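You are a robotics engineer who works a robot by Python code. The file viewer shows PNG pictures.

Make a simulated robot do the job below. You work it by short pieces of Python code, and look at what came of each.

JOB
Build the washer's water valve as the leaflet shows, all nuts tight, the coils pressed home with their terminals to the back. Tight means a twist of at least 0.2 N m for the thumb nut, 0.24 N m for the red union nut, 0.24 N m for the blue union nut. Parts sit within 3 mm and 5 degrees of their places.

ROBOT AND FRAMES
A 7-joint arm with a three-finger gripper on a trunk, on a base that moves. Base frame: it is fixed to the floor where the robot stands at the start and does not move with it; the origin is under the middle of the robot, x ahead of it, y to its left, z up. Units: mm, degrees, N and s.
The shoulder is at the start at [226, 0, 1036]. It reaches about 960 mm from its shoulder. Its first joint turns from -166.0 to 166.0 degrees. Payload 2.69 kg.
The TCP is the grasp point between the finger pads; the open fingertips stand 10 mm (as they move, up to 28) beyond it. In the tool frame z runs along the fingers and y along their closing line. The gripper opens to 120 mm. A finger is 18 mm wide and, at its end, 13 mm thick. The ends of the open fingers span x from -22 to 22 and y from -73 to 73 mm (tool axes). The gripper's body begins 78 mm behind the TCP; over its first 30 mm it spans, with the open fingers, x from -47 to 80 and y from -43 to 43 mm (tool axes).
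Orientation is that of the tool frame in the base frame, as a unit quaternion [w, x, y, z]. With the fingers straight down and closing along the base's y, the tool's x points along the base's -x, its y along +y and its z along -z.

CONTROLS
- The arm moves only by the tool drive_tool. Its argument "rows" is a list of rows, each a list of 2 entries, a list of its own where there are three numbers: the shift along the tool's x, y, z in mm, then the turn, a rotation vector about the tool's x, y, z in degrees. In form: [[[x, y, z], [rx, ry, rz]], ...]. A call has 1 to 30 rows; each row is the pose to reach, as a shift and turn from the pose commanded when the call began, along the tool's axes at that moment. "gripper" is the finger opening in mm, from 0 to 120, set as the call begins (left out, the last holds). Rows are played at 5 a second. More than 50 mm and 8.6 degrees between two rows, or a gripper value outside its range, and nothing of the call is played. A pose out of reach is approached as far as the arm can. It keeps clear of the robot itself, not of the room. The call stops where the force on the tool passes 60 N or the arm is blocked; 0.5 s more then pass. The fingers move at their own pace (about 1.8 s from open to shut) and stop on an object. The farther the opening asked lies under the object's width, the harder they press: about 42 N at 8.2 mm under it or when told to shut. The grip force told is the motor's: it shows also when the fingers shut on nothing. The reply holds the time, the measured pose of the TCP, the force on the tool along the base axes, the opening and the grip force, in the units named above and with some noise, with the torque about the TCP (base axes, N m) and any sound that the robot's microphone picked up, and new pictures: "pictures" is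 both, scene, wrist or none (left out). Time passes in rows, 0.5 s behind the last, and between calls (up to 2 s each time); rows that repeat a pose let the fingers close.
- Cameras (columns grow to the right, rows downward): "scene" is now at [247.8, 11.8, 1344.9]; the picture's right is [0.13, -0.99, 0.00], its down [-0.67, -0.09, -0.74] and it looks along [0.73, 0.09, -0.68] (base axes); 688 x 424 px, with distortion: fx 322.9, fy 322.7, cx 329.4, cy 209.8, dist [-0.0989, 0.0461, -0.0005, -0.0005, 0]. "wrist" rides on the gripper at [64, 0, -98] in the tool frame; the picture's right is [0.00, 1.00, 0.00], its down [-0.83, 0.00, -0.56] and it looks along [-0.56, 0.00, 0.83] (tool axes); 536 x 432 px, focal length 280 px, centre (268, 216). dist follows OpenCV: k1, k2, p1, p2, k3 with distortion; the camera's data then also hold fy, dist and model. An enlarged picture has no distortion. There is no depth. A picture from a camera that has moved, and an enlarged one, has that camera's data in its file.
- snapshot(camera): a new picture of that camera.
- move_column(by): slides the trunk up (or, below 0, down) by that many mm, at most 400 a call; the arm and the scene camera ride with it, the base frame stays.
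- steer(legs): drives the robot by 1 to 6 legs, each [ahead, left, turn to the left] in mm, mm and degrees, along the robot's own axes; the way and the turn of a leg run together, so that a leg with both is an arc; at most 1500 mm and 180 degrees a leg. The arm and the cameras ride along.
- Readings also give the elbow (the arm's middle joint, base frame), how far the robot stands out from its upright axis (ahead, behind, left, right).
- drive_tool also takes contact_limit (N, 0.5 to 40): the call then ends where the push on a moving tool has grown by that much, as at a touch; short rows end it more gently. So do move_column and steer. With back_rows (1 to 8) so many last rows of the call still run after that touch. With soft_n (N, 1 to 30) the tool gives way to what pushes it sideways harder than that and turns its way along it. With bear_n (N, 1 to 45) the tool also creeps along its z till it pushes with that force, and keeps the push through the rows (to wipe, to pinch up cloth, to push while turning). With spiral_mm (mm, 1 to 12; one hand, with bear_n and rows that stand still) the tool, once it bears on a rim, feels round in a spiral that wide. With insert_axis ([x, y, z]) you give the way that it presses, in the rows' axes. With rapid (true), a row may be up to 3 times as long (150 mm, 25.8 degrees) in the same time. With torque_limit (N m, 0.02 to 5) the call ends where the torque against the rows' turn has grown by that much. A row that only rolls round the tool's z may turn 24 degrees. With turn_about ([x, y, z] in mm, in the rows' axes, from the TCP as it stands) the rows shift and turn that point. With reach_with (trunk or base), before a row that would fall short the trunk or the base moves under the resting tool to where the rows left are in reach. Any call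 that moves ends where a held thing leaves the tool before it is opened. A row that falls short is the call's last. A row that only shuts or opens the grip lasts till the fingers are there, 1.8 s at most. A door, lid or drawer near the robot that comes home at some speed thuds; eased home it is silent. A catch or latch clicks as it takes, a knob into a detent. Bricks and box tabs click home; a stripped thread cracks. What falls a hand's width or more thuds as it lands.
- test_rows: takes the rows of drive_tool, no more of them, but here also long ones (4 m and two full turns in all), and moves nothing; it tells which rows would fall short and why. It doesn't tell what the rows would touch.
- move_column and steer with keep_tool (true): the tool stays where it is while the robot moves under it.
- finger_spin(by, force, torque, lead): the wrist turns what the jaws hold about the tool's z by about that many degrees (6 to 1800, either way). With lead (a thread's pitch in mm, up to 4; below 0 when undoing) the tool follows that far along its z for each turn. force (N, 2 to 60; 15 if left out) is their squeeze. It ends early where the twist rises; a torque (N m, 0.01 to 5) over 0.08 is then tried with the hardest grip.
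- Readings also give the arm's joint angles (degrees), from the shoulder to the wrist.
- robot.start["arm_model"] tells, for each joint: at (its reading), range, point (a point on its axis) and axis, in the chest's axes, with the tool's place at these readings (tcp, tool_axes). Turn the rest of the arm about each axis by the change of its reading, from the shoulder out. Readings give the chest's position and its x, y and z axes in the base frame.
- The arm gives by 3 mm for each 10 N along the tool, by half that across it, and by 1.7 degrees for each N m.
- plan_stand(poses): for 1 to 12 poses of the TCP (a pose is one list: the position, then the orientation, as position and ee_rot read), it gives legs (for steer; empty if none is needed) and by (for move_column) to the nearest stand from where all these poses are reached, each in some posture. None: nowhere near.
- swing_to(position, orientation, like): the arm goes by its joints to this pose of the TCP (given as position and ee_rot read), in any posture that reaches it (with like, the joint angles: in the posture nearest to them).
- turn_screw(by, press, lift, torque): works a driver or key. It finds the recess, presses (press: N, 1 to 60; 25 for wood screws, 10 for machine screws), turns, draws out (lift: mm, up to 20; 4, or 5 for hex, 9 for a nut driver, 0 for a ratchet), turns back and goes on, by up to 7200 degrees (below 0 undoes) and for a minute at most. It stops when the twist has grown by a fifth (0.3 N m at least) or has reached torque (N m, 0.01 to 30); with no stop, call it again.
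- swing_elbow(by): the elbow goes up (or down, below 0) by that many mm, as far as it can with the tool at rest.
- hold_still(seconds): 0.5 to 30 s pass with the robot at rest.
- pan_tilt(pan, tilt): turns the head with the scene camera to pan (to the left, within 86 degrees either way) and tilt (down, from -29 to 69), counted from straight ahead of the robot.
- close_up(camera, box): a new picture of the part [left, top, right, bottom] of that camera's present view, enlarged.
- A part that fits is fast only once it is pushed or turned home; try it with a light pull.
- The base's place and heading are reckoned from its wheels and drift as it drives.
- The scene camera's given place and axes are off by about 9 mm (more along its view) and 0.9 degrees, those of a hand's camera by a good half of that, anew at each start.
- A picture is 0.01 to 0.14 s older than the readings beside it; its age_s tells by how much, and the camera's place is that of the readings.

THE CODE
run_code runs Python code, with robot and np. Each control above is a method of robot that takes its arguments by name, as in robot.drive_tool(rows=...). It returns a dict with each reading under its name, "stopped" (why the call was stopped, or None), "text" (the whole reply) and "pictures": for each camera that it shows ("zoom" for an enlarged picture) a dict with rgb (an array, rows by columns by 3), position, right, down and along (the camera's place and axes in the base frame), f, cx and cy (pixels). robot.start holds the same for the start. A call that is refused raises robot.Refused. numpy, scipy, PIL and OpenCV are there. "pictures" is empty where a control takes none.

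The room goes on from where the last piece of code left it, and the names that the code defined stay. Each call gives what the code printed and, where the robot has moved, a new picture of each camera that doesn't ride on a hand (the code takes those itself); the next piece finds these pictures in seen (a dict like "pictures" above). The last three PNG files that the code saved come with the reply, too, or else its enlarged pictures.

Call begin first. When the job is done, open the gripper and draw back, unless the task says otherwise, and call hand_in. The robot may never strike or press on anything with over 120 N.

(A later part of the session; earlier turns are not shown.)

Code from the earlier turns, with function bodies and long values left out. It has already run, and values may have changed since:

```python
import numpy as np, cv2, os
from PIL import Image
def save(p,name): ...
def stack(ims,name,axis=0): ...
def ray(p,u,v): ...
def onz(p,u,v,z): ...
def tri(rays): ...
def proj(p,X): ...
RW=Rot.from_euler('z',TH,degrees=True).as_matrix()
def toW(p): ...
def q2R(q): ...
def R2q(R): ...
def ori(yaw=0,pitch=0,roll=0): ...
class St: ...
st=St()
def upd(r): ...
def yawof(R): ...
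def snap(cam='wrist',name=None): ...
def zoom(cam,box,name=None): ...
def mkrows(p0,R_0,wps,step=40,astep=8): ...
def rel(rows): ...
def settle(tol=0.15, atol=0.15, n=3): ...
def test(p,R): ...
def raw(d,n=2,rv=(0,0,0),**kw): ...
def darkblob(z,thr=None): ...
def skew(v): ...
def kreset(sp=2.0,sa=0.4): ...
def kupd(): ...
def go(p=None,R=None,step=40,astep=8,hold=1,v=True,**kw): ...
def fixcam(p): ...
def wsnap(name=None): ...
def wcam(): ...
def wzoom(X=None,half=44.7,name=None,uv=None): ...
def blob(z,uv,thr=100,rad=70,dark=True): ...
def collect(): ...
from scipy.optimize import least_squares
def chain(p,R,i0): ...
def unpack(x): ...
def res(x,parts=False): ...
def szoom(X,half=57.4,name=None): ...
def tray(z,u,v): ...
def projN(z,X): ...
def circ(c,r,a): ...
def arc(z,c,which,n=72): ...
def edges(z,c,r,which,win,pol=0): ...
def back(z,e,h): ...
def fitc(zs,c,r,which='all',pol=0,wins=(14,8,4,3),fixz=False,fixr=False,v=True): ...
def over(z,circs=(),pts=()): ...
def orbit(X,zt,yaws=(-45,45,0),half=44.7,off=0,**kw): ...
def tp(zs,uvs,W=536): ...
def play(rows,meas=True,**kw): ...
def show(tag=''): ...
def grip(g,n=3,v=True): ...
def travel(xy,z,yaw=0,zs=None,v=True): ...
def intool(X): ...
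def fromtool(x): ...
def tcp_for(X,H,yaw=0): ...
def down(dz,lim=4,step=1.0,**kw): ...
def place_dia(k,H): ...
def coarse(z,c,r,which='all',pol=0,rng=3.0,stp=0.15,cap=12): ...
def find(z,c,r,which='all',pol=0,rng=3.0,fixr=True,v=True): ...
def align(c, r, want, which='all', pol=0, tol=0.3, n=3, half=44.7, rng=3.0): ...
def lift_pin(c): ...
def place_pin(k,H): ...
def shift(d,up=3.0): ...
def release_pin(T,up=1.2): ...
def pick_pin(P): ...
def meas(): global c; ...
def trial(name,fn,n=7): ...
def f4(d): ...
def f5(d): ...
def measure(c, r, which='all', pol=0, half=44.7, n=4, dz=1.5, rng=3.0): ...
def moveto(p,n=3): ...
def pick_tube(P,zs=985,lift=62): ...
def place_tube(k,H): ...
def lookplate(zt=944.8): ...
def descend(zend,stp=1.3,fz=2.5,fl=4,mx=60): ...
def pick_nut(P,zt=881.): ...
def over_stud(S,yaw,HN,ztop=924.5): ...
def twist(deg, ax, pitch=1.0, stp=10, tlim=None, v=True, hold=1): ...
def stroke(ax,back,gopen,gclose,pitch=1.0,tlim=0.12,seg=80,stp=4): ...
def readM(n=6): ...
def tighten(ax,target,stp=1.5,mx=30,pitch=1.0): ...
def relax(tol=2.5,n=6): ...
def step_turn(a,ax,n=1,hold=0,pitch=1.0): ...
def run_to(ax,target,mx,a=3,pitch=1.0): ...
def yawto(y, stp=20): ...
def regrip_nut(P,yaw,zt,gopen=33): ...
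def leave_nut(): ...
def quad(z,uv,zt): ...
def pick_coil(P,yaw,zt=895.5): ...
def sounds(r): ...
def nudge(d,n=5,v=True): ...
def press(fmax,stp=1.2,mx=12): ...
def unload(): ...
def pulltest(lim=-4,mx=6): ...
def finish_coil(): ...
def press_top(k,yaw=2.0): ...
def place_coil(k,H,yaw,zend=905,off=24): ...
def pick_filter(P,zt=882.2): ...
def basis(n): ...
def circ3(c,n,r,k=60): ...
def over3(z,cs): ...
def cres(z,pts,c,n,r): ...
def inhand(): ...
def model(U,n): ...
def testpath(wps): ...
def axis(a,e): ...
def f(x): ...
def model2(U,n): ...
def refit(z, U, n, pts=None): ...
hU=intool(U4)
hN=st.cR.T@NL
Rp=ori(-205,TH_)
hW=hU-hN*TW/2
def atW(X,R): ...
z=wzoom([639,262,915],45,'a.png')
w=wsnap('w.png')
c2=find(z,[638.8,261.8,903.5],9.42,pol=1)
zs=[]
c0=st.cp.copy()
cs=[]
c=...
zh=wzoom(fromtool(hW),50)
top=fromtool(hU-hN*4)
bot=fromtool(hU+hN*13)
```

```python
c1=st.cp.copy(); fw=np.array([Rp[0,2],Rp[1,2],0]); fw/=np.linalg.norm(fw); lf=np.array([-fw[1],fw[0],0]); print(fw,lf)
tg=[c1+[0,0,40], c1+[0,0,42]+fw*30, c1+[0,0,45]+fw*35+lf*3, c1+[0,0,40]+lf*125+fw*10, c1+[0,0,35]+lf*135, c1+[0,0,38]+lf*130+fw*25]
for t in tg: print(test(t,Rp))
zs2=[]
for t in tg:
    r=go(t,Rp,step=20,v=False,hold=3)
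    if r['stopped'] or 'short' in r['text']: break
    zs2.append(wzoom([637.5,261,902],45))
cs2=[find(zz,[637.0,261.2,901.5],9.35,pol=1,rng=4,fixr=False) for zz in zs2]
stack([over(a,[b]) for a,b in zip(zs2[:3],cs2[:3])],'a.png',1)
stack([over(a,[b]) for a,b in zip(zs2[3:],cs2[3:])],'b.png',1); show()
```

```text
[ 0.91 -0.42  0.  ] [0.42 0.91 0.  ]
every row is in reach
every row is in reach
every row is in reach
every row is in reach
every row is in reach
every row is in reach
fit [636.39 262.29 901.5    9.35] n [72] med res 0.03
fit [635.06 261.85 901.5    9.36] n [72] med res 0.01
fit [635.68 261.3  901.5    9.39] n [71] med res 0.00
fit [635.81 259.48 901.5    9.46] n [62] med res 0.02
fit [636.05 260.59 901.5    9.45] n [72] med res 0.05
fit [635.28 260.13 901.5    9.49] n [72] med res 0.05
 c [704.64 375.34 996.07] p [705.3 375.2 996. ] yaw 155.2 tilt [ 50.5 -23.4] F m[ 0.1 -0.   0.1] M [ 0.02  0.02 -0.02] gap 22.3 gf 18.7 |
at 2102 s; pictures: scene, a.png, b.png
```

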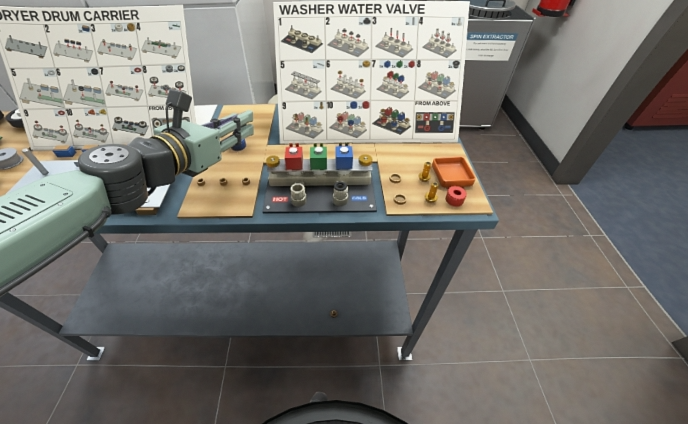

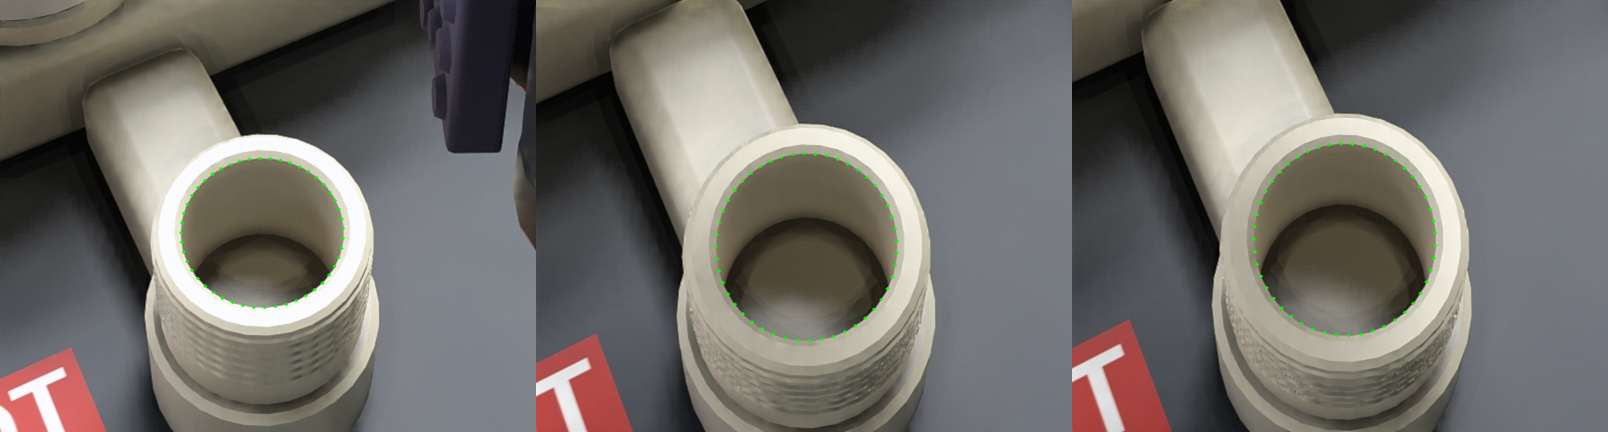

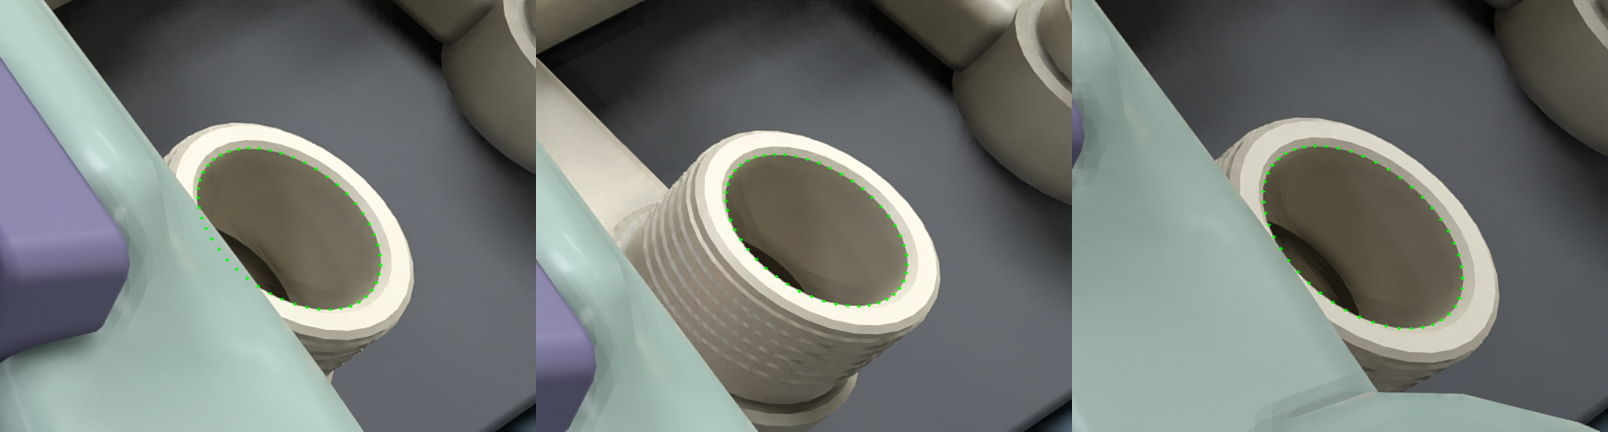

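```python
rays=[]
for zz,c in zip(zs+zs2,cs+cs2):
    o=ray(zz,268,216)[0]; d=c[:3]-o; L=np.linalg.norm(d); rays.append((o,d/L,c[3]/L))
x,e=tri([(o,d) for o,d,_ in rays]); print(x,e,[round(k*np.linalg.norm(x-o),2) for o,d,k in rays])
x2,e=tri([(o,d) for o,d,_ in rays[5:]]); print(x2,e)
go(c1+[0,0,40],Rp,step=25,v=False); go(c1+[0,0,3],Rp,step=15,hold=3)
zh=wzoom(fromtool(hW),50); save(zh,'a.png')
```

```text
[635.29 262.05 903.69] [0.26, 0.21, 0.56, 0.56, 0.19, 0.71, 0.85, 0.46, 0.58, 0.66, 0.07] [np.float64(9.19), np.float64(9.21), np.float64(9.2), np.float64(9.19), np.float64(9.17), np.float64(9.24), np.float64(9.26), np.float64(9.28), np.float64(9.32), np.float64(9.35), np.float64(9.37)]
[635.27 262.09 903.62] [0.68, 0.8, 0.49, 0.66, 0.64, 0.13]
go c [626.98 268.06 961.07] p [627.  267.6 961. ] yaw 154.8 tilt [ 50.4 -23.7] F m[-0.1  0.1 -0.3] M [ 0.01  0.   -0.01] gap 22.3 gf 18.8 |
at 2105 s; pictures: scene, a.png
```

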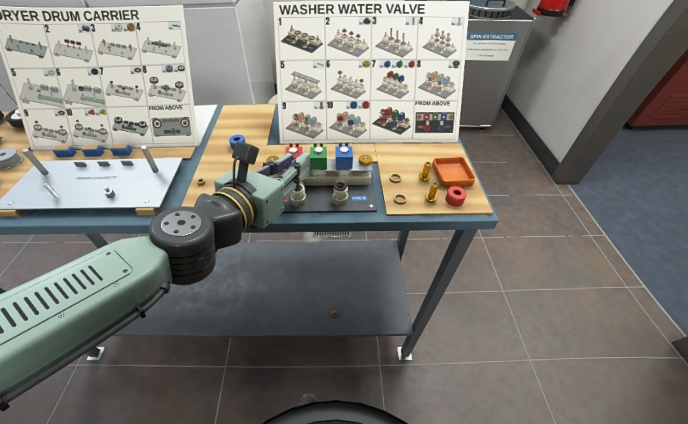

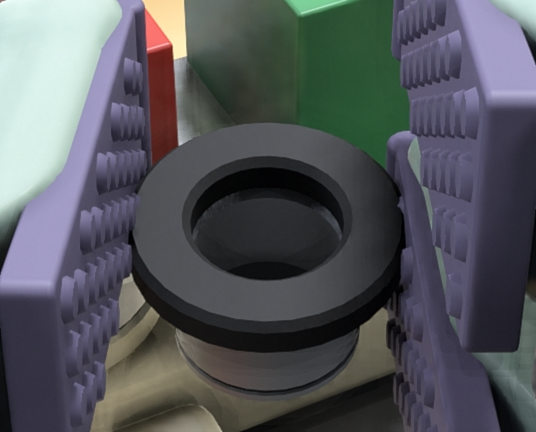

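```python
im=cv2.resize(np.clip((zh['rgb']/255.)**0.55*255,0,255).astype(np.uint8),None,fx=2,fy=2,interpolation=cv2.INTER_CUBIC)
Image.fromarray(im).save('a.png')
```

```text
at 2105 s; pictures: a.png
```

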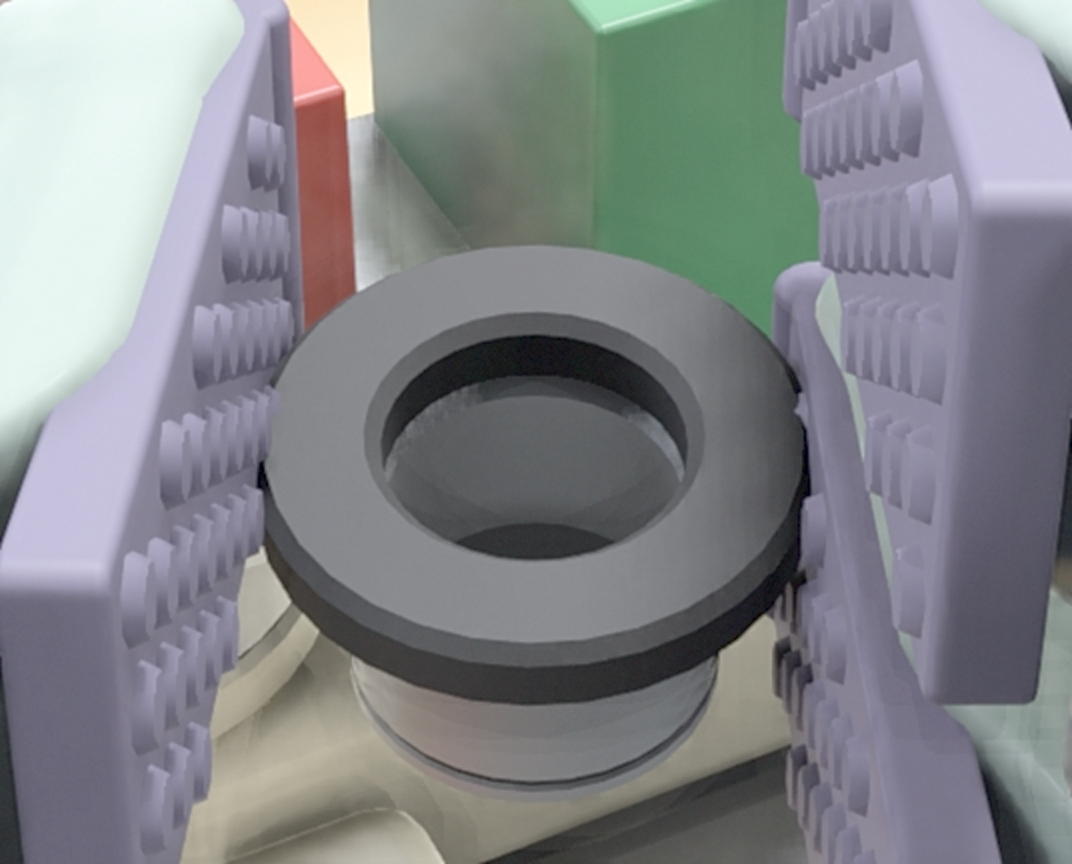

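```python
P=lambda L:np.array(L,float)/2-0.25
hole=P([(364,435),(375,385),(415,341),(470,319),(535,312),(600,320),(660,349),(697,394),(705,435),(535,560)])
otop=P([(535,246),(420,260),(650,260),(330,312),(535,642),(420,626),(650,626),(330,570)])
omid=P([(535,667),(420,651),(650,650),(330,598),(740,594),(262,480)])
cupb=P([(351,672),(362,712),(400,757),(460,789),(535,800),(610,788),(670,756),(707,710),(718,670)])
for Rout in (12.0,12.15):
    def f(x):
        c=x[:3]; rr=lambda e,zz,r,cc: np.linalg.norm(back(zh,e,zz)[:,:2]-cc[:2],axis=1)-r
        return np.r_[rr(hole,c[2],x[3],c),rr(otop,c[2],x[4],c),rr(omid,c[2]-(Rout-x[4]),Rout,c),rr(cupb,c[2]-x[5],x[6],c)]
    s=least_squares(f,np.r_[fromtool(hW),7.5,11.5,13,8.65]); print(Rout,s.x,np.abs(s.fun).max(), 'tool',intool(s.x[:3]),'cup bottom',s.x[2]-s.x[5])
print(fromtool(hW))
```

```text
12.0 [633.63 264.52 956.93   7.13  11.44  13.8    8.07] 0.7292077230929479 tool [-2.24  0.39  8.29] cup bottom 943.1302121172062
12.15 [634.62 264.06 955.88   7.22  11.58  13.97   8.17] 0.7383228027694937 tool [-3.    0.39  9.6 ] cup bottom 941.9063879912057
[639.04 262.1  951.1 ]
at 2105 s; pictures: none, as the robot has not moved
```

```python
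omid=P([(535,667),(420,651),(650,650),(330,598),(740,594),(262,480),(808,470)])
obot=P([(535,703),(420,687),(650,686)])
def onplane(z,e,c,n):
    out=[]
    for u,v in e:
        o,d=ray(z,u,v); out.append(o+d*((c-o)@n)/(d@n))
    return np.array(out)
def fitW(Rout):
    def f(x):
        c=x[:3]; n=np.array([x[7],x[8],-1.]); n/=np.linalg.norm(n)
        rr=lambda e,h,r: np.linalg.norm(onplane(zh,e,c+n*h,n)-(c+n*h),axis=1)-r
        return np.r_[rr(hole,0,x[3]),rr(otop,0,x[4]),rr(omid,Rout-x[4],Rout),rr(cupb,x[5],x[6]),rr(obot,x[9],Rout),0.5*(x[8]*fw[0]-x[7]*fw[1])]
    s=least_squares(f,np.r_[fromtool(hW),7.5,11.5,13,8.65,0,0,3]); x=s.x; n=np.array([x[7],x[8],-1.]); n/=np.linalg.norm(n)
    print(Rout,x,'res %.2f'%np.abs(s.fun).max(),'tilt',np.degrees(n[:2]),'tool',intool(x[:3]),'cup bottom',x[:3]+n*x[5]); return x,n
for R_ in (12,12.15,12.25): x,n=fitW(R_)
```

```text
12 [638.2  262.57 952.05   7.26  11.35  15.29   8.72   0.07  -0.04   3.33] res 0.25 tilt [ 4.28 -2.47] tool [-5.8   0.23 14.26] cup bottom [639.34 261.92 936.82]
12.15 [639.25 262.09 950.94   7.35  11.5   15.48   8.83   0.07  -0.04   3.37] res 0.26 tilt [ 4.28 -2.47] tool [-6.61  0.22 15.65] cup bottom [640.4  261.43 935.52]
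12.25 [639.95 261.77 950.2    7.41  11.59  15.6    8.9    0.07  -0.04   3.4 ] res 0.26 tilt [ 4.28 -2.47] tool [-7.15  0.21 16.57] cup bottom [641.11 261.1  934.65]
at 2105 s; pictures: none, as the robot has not moved
```

```python
x,n=fitW(12.0)
hT=intool(x[:3]); hB=intool(x[:3]+n*x[5]); hN=st.cR.T@n; print(hT,hB,hN)
Rp2=ori(-205,71.6); print(Rp2@hN)
MH=np.array([635.3,262.05,903.7])
tgt=lambda dz,off=0.0: MH+[0,0,dz]+Rp2[:,1]*off-Rp2@hB
print(test(tgt(0),Rp2))
go(tgt(30,0.4),Rp2,step=8,astep=2,hold=2)
zz=wzoom(MH+[0,0,8],50); ca=find(zz,MH,9.2,pol=1,fixr=False)
go(tgt(22,0.4),Rp2,step=4,hold=3)
zz2=wzoom(MH+[0,0,8],50); cb=find(zz2,MH,9.2,pol=1,fixr=False)
stack([over(zz,[ca]),over(zz2,[cb,np.r_[fromtool(hB),8.72],np.r_[fromtool(hT),7.26]])],'a.png',1)
```

```text
12.0 [638.2  262.57 952.05   7.26  11.35  15.29   8.72   0.07  -0.04   3.33] res 0.25 tilt [ 4.28 -2.47] tool [-5.8   0.23 14.26] cup bottom [639.34 261.92 936.82]
[-5.8   0.23 14.26] [-20.29   0.34  19.15] [-0.95  0.01  0.32]
[ 0.   -0.01 -1.  ]
every row is in reach
go c [624.61 266.99 959.06] p [624.6 267.2 959.7] yaw 154.9 tilt [ 49.3 -23.2] F m[-0.3 -0.  -0.1] M [ 0.02 -0.   -0.02] gap 22.3 gf 19.4 | 
fit [635.45 262.21 903.7    9.21] n [72] med res 0.00
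go c [624.63 266.99 950.95] p [624.8 267.2 950.5] yaw 154.8 tilt [ 49.3 -23.2] F m[-0.2 -0.1  0.1] M [-0.03 -0.    0.01] gap 22.3 gf 18.5 | 
fit [635.24 262.34 903.7    9.18] n [61] med res 0.01
at 2108 s; pictures: scene, a.png
```

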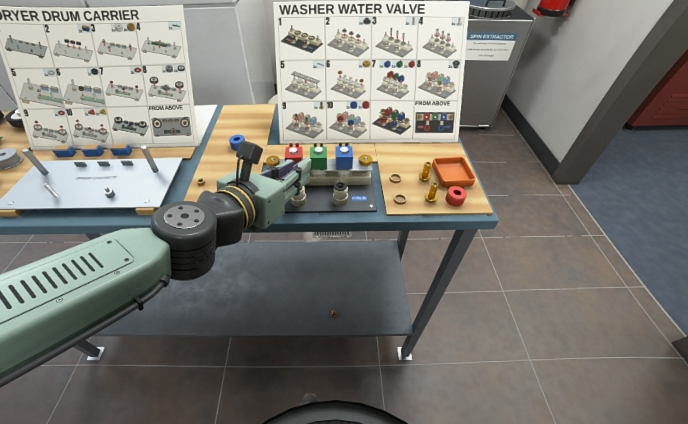

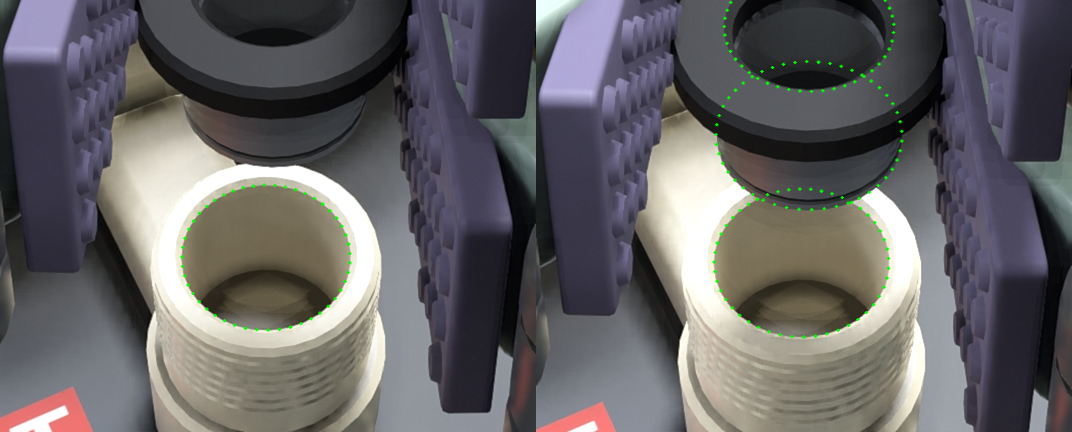

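```python
go(tgt(8,0.3),Rp2,step=4,hold=2)
F=descend(tgt(-3)[2],stp=1.0,fz=1.8,fl=2.5)
print('cup bottom',fromtool(hB))
zz=wzoom(MH+[0,0,5],50); 
stack([zz['rgb'],over(zz,[np.r_[MH,9.3],np.r_[fromtool(hB),8.72],np.r_[fromtool(hT),7.26]])],'a.png',1)
sz=szoom(MH+[-3,0,5],30,'b.png')
```

```text
go c [624.7  266.99 936.98] p [625.2 266.2 936.8] yaw 154.8 tilt [ 49.3 -23.2] F m[-0.8  0.1 -0.2] M [0.   0.02 0.02] gap 22.3 gf 19.5 | 
936.0:[-0.1 -0.  -0.1] 935.0:[ 0.2 -0.2 -0.2] 934.0:[-0.6  0.1 -0.5] 933.0:[-0.1  0.3 -0.2] 932.0:[-0.   0.2 -0.2] 931.0:[ 0.1 -0.   0.3] 930.0:[ 0.2 -0.1  2.8] M [-0.04 -0.04  0.  ]
cup bottom [635.22 261.7  904.69]
at 2120 s; pictures: scene, a.png, b.png
```

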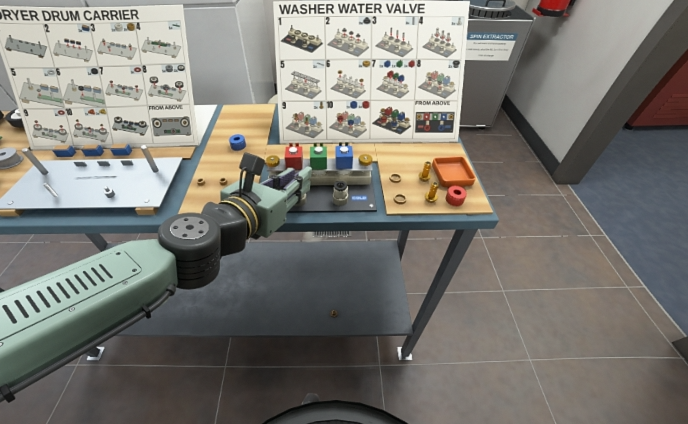

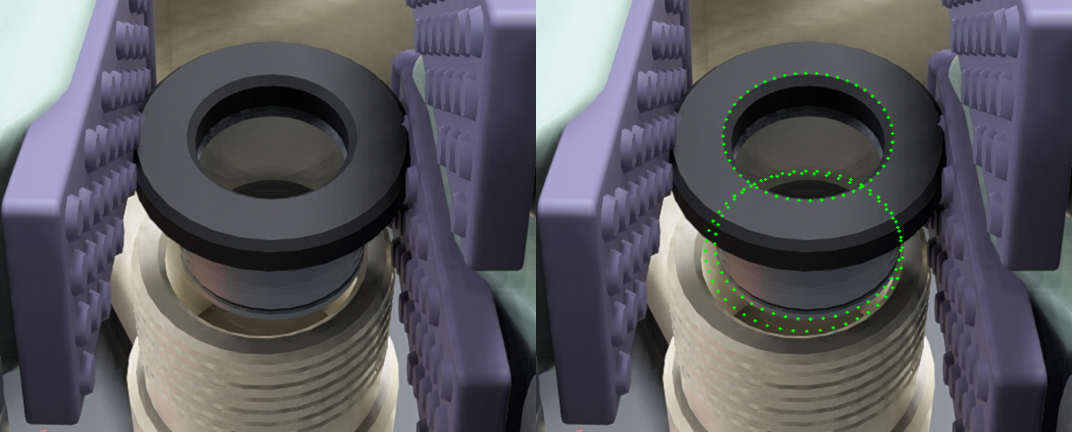

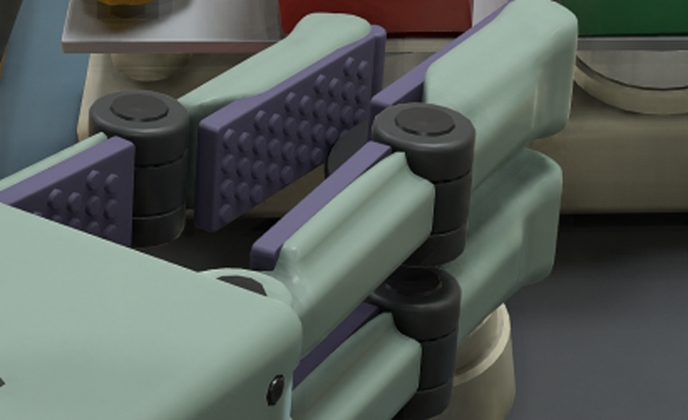

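```python
nudge([0,0,1.2]); nudge(-Rp2[:,1]*0.6+[0,0,-0.5])
zz=wzoom(MH+[0,0,5],50)
grip(30); print(sounds(st.r))
z2=wzoom(MH+[0,0,5],50)
stack([zz['rgb'],z2['rgb']],'a.png',1)
```

```text
nudge c [624.7  266.99 931.18] p [624.5 267.3 930.6] Fm [ 0.3 -0.2 -0.1] M [-0.04  0.04 -0.03] gap 22.3 
nudge c [624.96 267.53 930.68] p [624.5 267.3 930.6] Fm [ 0.2  0.1 -0. ] M [-0.01  0.03  0.01] gap 22.3 
grip c [624.96 267.53 930.68] p [624.5 267.3 930.6] yaw 154.8 tilt [ 49.3 -23.2] F m[-0.4 -0.  -0. ] M [0.02 0.01 0.02] gap 29.6 gf 0.0 | 
[]
at 2125 s; pictures: scene, a.png
```

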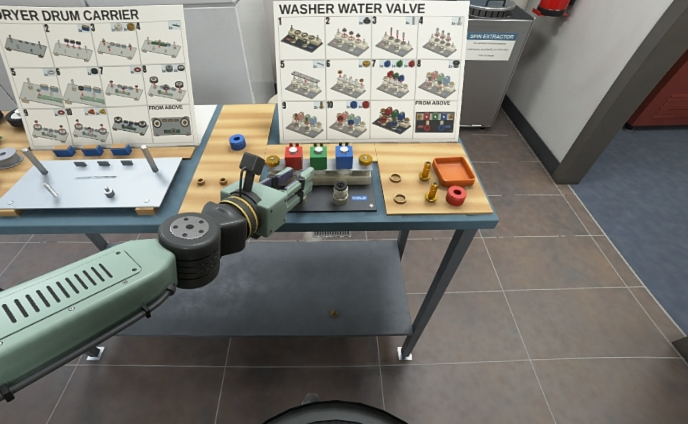

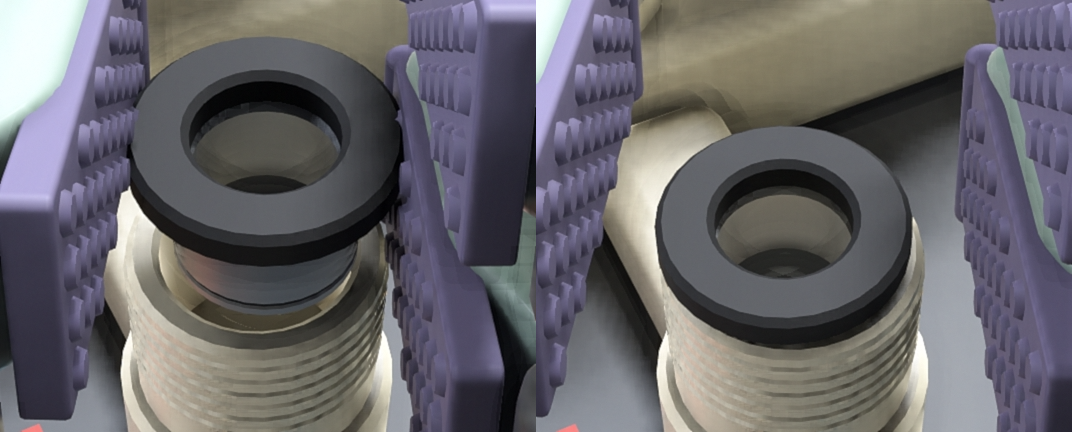

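```python
grip(36,v=False)
go(st.cp+[0,0,30],Rp2,step=6,v=False); go(st.cp+[0,0,25],Rp2,step=12,hold=2)
z1=wzoom(MH+[0,0,3],30); z2=wzoom([638.1,181.7,905],30)
stack([z1['rgb'],z2['rgb']],'a.png',1)
w=wsnap('w.png')
st.S=snap('scene')
q=zoom('scene',[278,92,372,142],'b.png')
```

```text
go c [625.02 267.38 985.64] p [625.8 266.4 985.7] yaw 155.0 tilt [ 49.3 -23.1] F m[-0.1  0.3  0.3] M [-0.01  0.02  0.03] gap 35.6 gf 0.1 |
at 2130 s; pictures: scene, a.png, w.png, b.png
```

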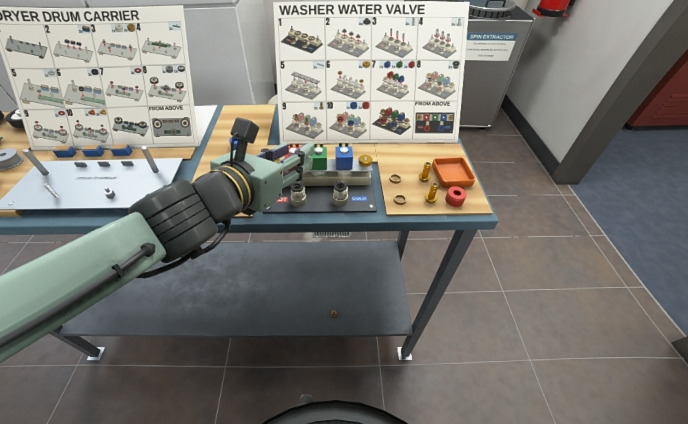

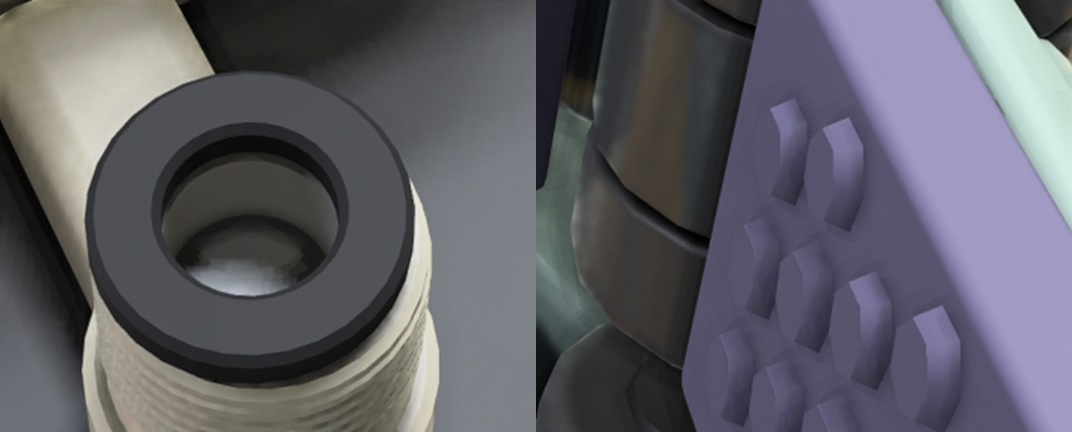

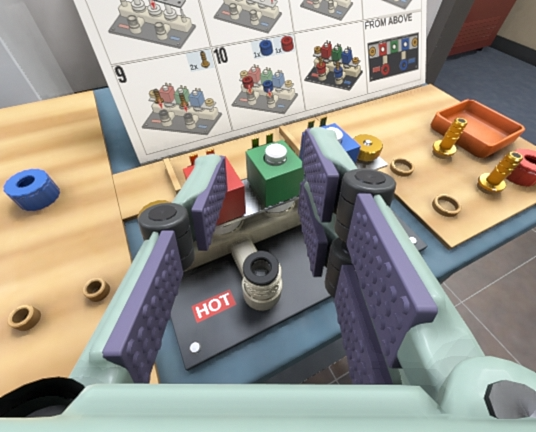

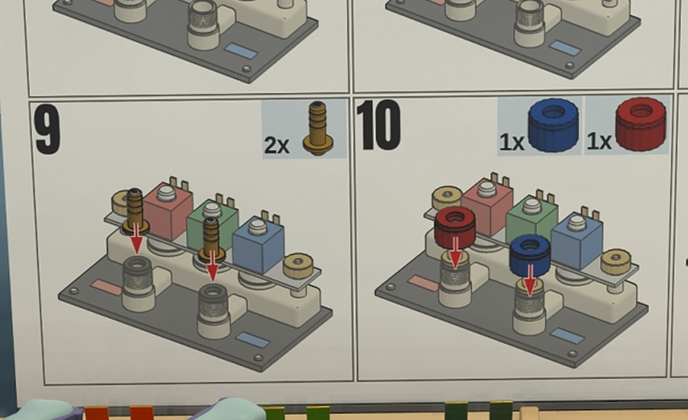

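```python
za=wzoom(uv=(449,140),half=45); zb=wzoom(uv=(497,172),half=45); zc=wzoom(uv=(33,190),half=45)
stack([za['rgb'],zb['rgb'],zc['rgb']],'a.png',1)
zd=wzoom(uv=(190,80),half=45); ze=wzoom(uv=(272,68),half=45); zf=wzoom(uv=(340,62),half=45)
stack([zd['rgb'],ze['rgb'],zf['rgb']],'b.png',1)
q=zoom('scene',[405,155,485,210],'c.png')
```

```text
at 2130 s; pictures: a.png, b.png, c.png
```

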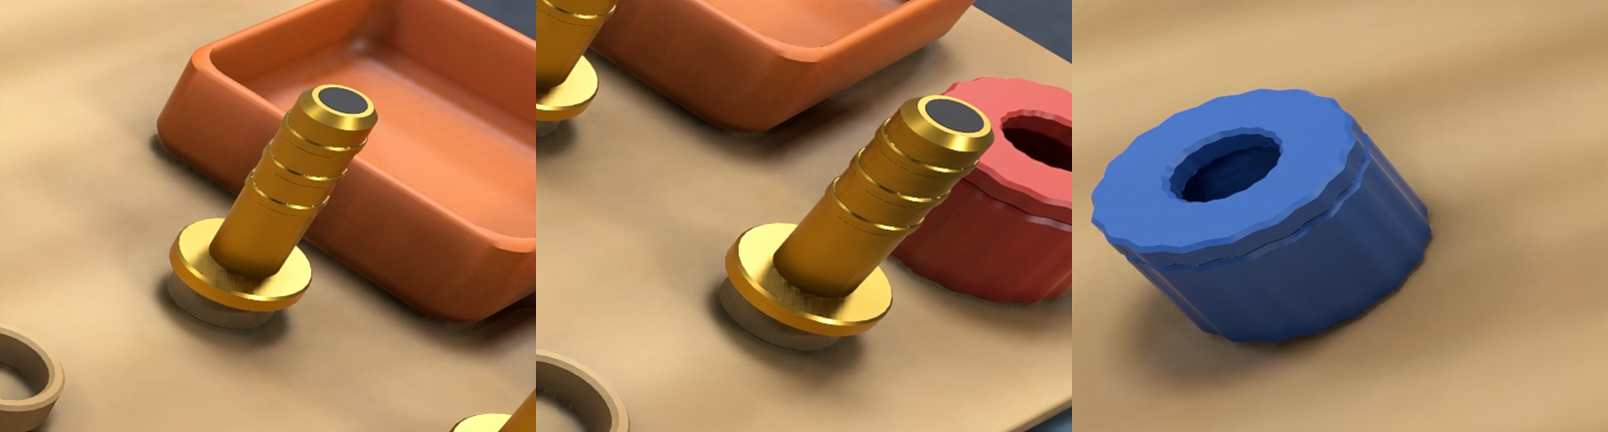

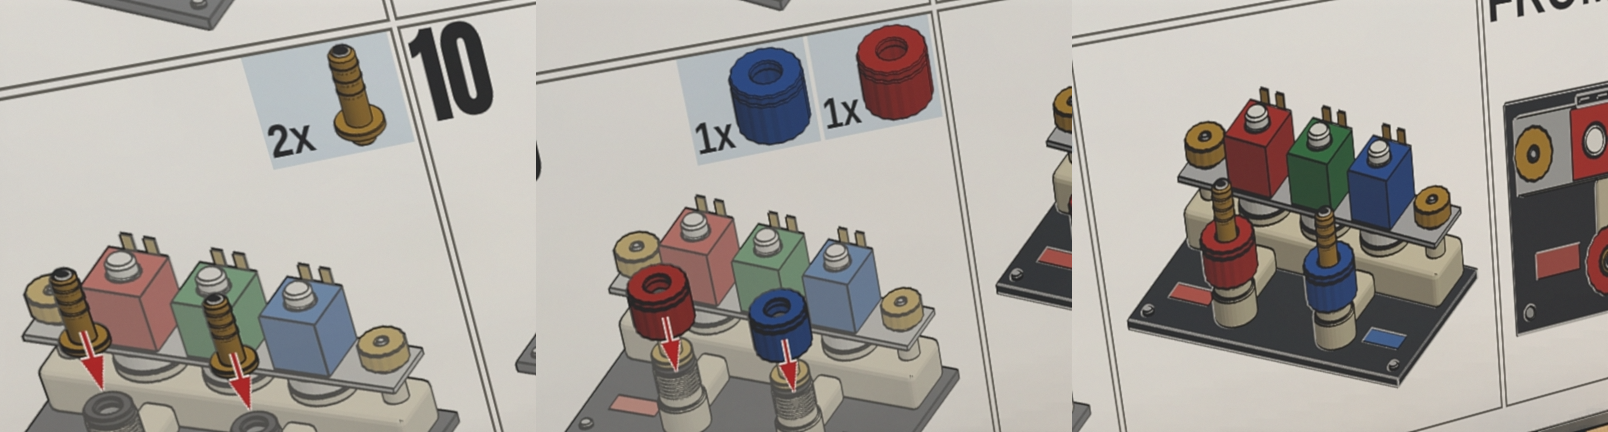

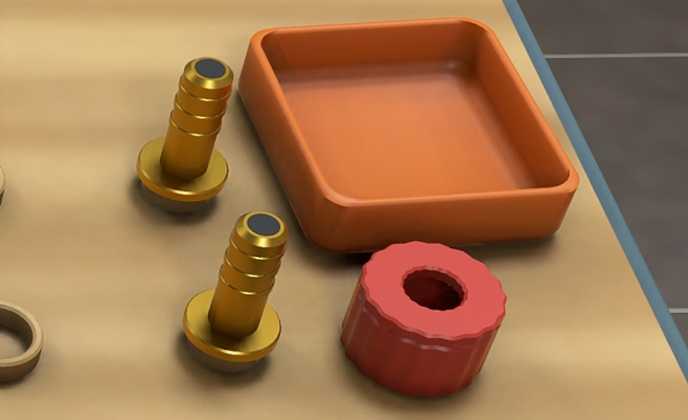

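```python
pth=[(np.array([640,300,1010.]),Rp2)]+[(np.array([640,300,1010.]),ori(-205,p)) for p in (60,45,30,15,0)]
print(testpath(pth))
go([640,300,1010],Rp2,step=15,v=False)
for p in (55,40,20,0):
    r=go([640,300,1010],ori(-205,p),astep=4,v=False); print(p,st.q.round(0),RW.T@np.array(st.r['elbow']) if 'elbow' in st.r else '',st.F.round(1))
    if r['stopped'] or 'short' in r['text']: break
show()
```

```text
every row is in reach
55 [-101.  102.   72.  129. -102.  -42.  170.] [ 143.7   540.73 1090.  ] [-0.1  0.1 -0.1]
40 [ -93.  105.   68.  122. -108.  -60.  170.] [ 193.24  538.62 1119.8 ] [ 0.7  0.5 -0.1]
20 [ -79.  106.   67.  110. -110.  -85.  168.] [ 272.74  517.16 1125.5 ] [-0.6 -0.6 -0.2]
0 [ -66.  111.   73.   97. -114. -103.  169.] [ 340.74  480.14 1149.4 ] [ 0.2 -0.2 -0.1]
 c [ 640.  300. 1010.] p [ 640.  300. 1010.] yaw 154.8 tilt [-0.1 -0.2] F [ 0.2 -0.2 -0.1] M [ 0.03 -0.02  0.02] gap 35.6 gf 0.1 |
at 2137 s; pictures: scene
```

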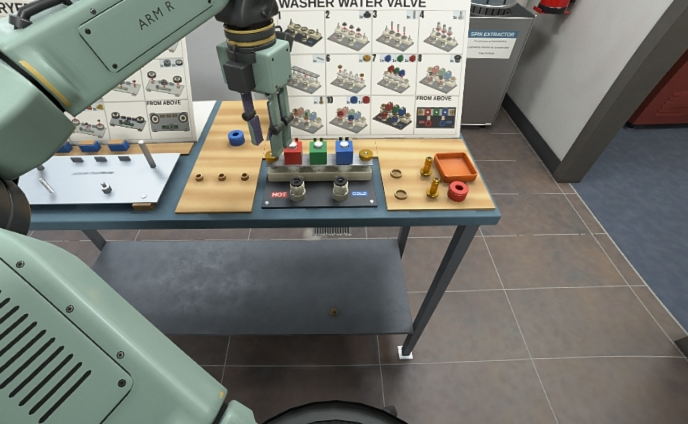

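```python
yawto(0); show(); print(st.q, st.r['chest position'])
grip(40,v=False)
FH=np.array([635.3,262.05,906.5]); FC=np.array([638.1,181.7,906.5])
go([FH[0],FH[1],992],0,v=False)
zsH=orbit(FH,990,yaws=(-50,50,0),half=35)
zsC=orbit(FC,990,yaws=(-50,50,0),half=35)
stack([over(z,[np.r_[FH,7.26]]) for z in zsH],'a.png',1); stack([over(z,[np.r_[FC,7.26]]) for z in zsC],'b.png',1); print(st.q)
```

```text
c [ 639.99  300.01 1009.96] p [ 639.8  300.2 1009.5] yaw 0.3 tilt [-0.   0.2] F [-0.1 -0.3  0.1] M [0.   0.02 0.01] gap 35.6 gf 0.1 | 
[ -67.2  114.    75.5   96.9 -115.9 -100.3  -35.5] [135.0, 155.5, 1010.9]
[ -53.3  107.3   71.4  101.7 -111.5 -103.7  -53.7]
at 2156 s; pictures: scene, a.png, b.png
```

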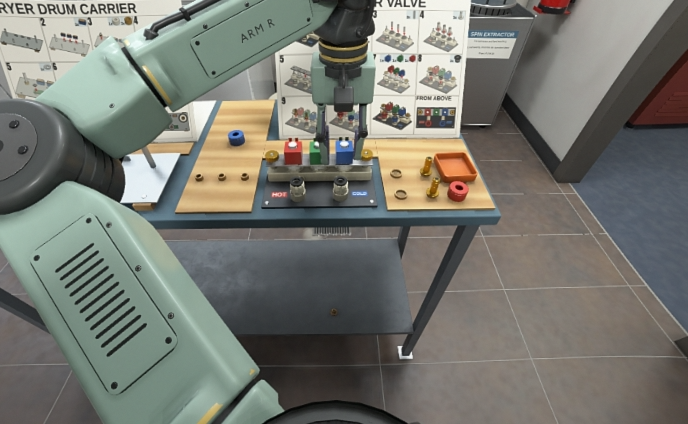

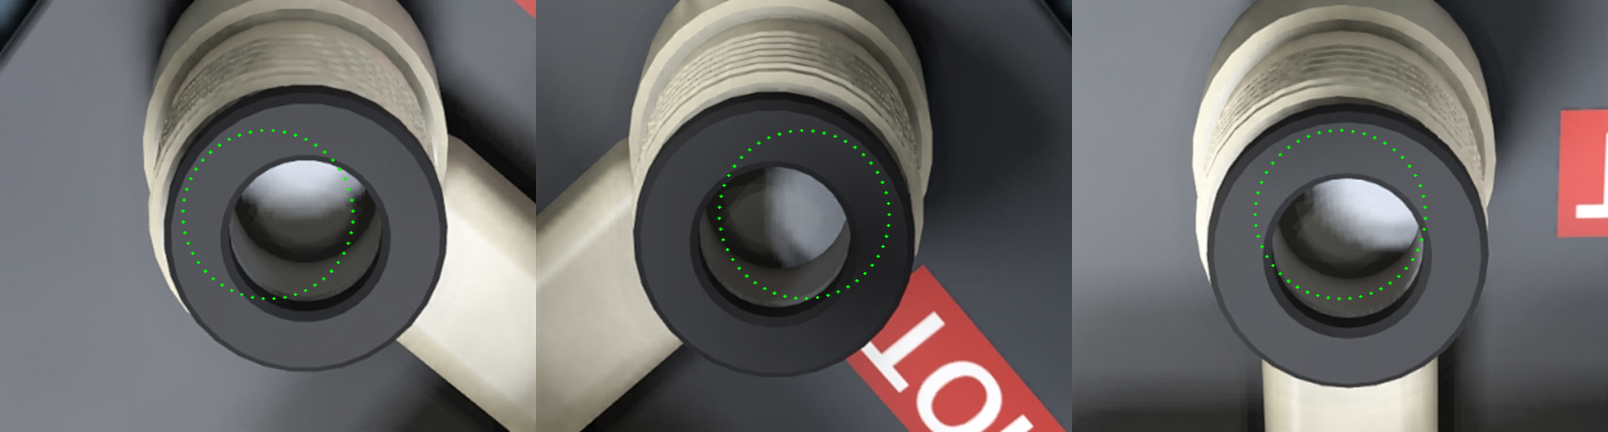

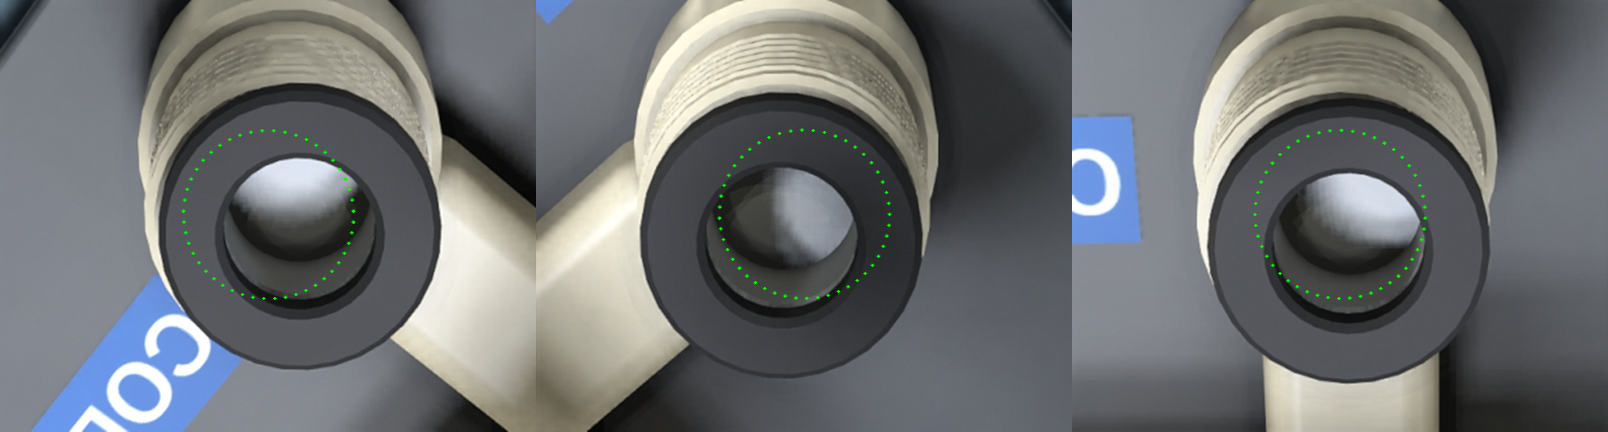

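```python
def show3(zs,circs,name): stack([over(z,circs) for z in zs],name,1)
pH=tp(zsH,[(306,238),(775,243),(1347,253)]); pC=tp(zsC,[(301,236),(781,245),(1348,250)])
fH=fitc(zsH,pH,7.26,wins=(4,3),pol=1); fC=fitc(zsC,pC,7.26,wins=(4,3),pol=1)
show3(zsH,[fH,np.r_[fH[:2],fH[2]-0.65,12]],'a.png'); show3(zsC,[fC,np.r_[fC[:2],fC[2]-0.65,12]],'b.png')
T1=np.array([647,8,911.])
travel(T1[:2],992,0)
zsT=orbit(T1,985,yaws=(-50,50,0),half=55)
show3(zsT,[np.r_[T1,4.5]],'c.png')
```

```text
tri [639.04 262.6  905.43] [0.23, 0.06, 0.18]
tri [641.17 182.38 906.69] [0.15, 0.04, 0.18]
fit [639.07 262.58 906.12   7.3 ] n [72, 69, 72] med res 0.05
fit [641.1  182.34 907.37   7.25] n [72, 72, 72] med res 0.05
go c [647.   8. 992.] p [646.1   8.1 990.7] yaw -0.0 tilt [-0.2 -0.2] F m[-0.5 -0.   0.4] M [ 0.02  0.01 -0.01] gap 39.5 gf 0.0 |
at 2166 s; pictures: scene, a.png, b.png, c.png
```

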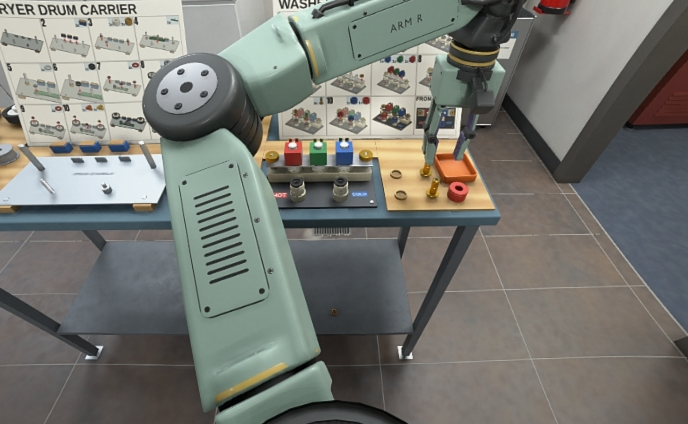

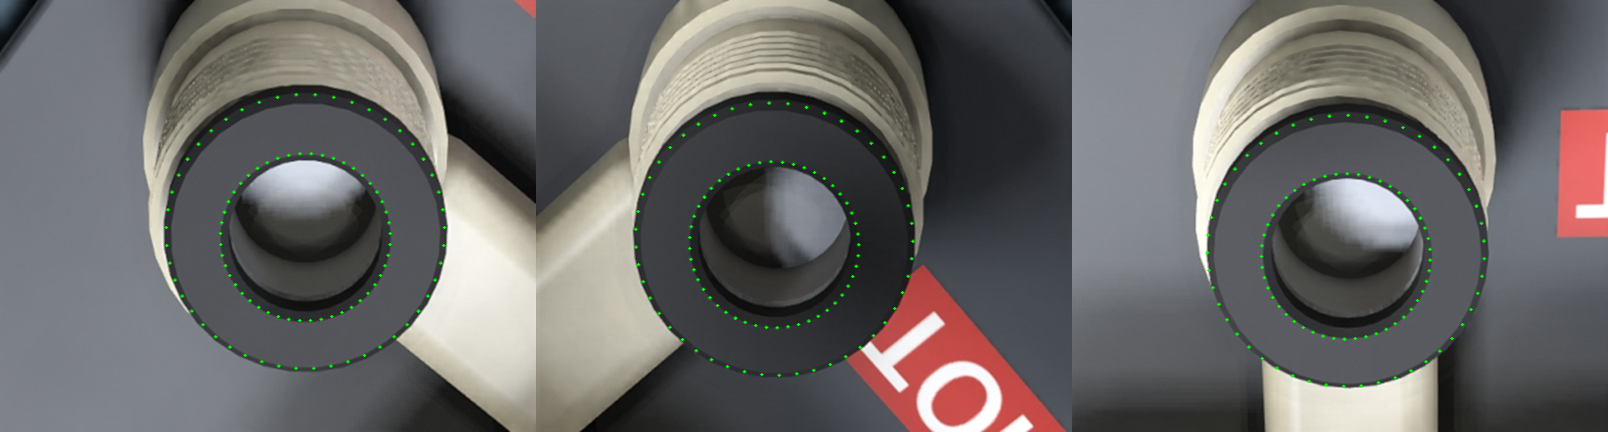

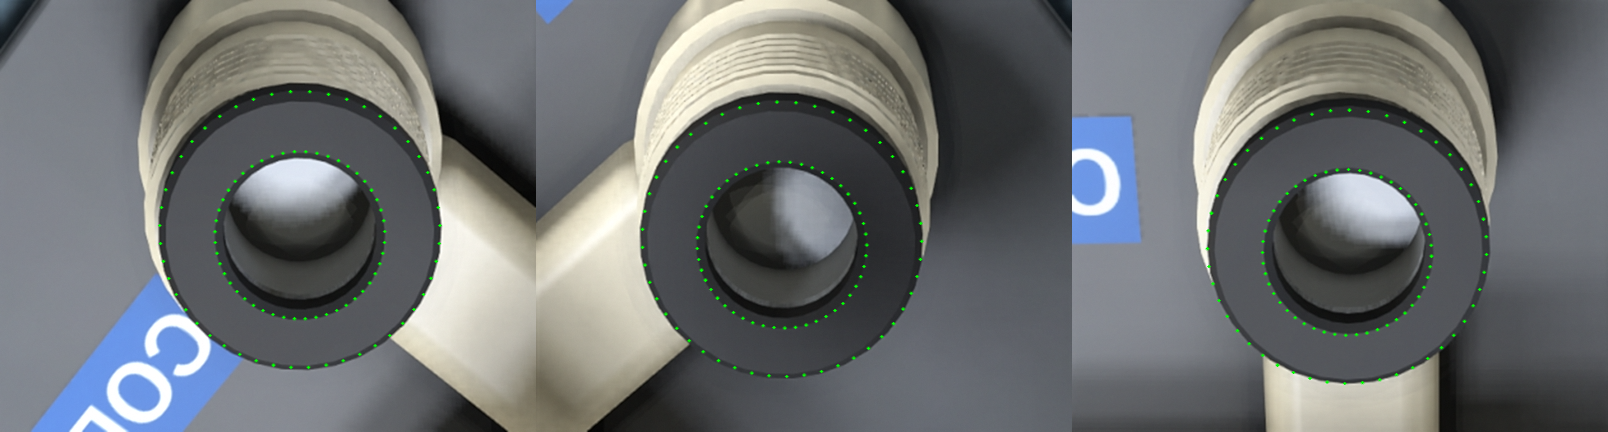

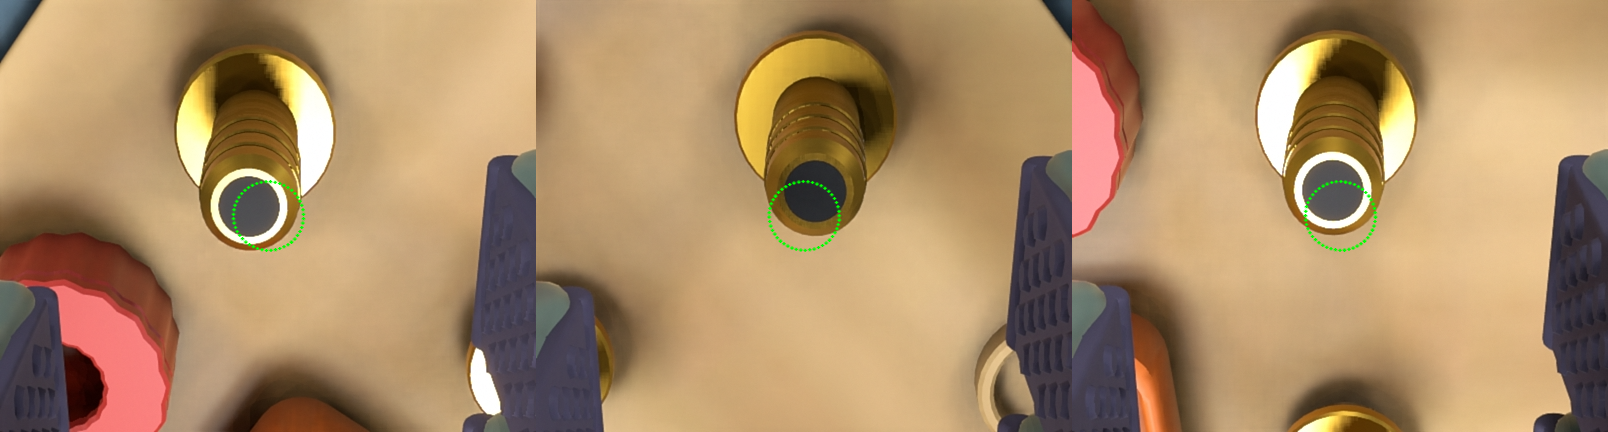

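```python
pT=tp(zsT,[(249,206),(816,191),(1333,190)]); pF=tp(zsT,[(255,128),(815,114),(1336,114)])
t1=fitc(zsT,pT,3.95,wins=(4,3),pol=1); f1=fitc(zsT,pF,12,which=(-110,110),wins=(5,3))
f1b=fitc(zsT,pF,12,which=(-110,110),wins=(5,3),fixz=True)
show3(zsT,[t1,f1,np.r_[t1[:2],t1[2]-2,6.4]],'a.png')
# side picture: heights
for zz,uvs in ((zb,[(956-536,115),(808-536,278),(790-536,308)]),):
    for u,v in uvs:
        o,d=ray(zz,u,v); s=((t1[:2]+[-3.5,0]-o[:2])@d[:2])/(d[:2]@d[:2]); print(o+d*s)
```

```text
tri [644.37   6.95 909.1 ] [0.32, 0.22, 0.13]
tri [644.58   6.84 872.82] [0.3, 0.18, 0.14]
fit [644.39   6.88 909.07   3.96] n [72, 72, 72] med res 0.07
fit [644.42   7.06 874.32  11.78] n [30, 23, 26] med res 0.17
fit [644.57   6.96 872.82  11.81] n [29, 26, 27] med res 0.16
[642.97   7.49 910.17]
[642.61   7.38 875.29]
[641.54   7.07 868.86]
at 2166 s; pictures: a.png
```

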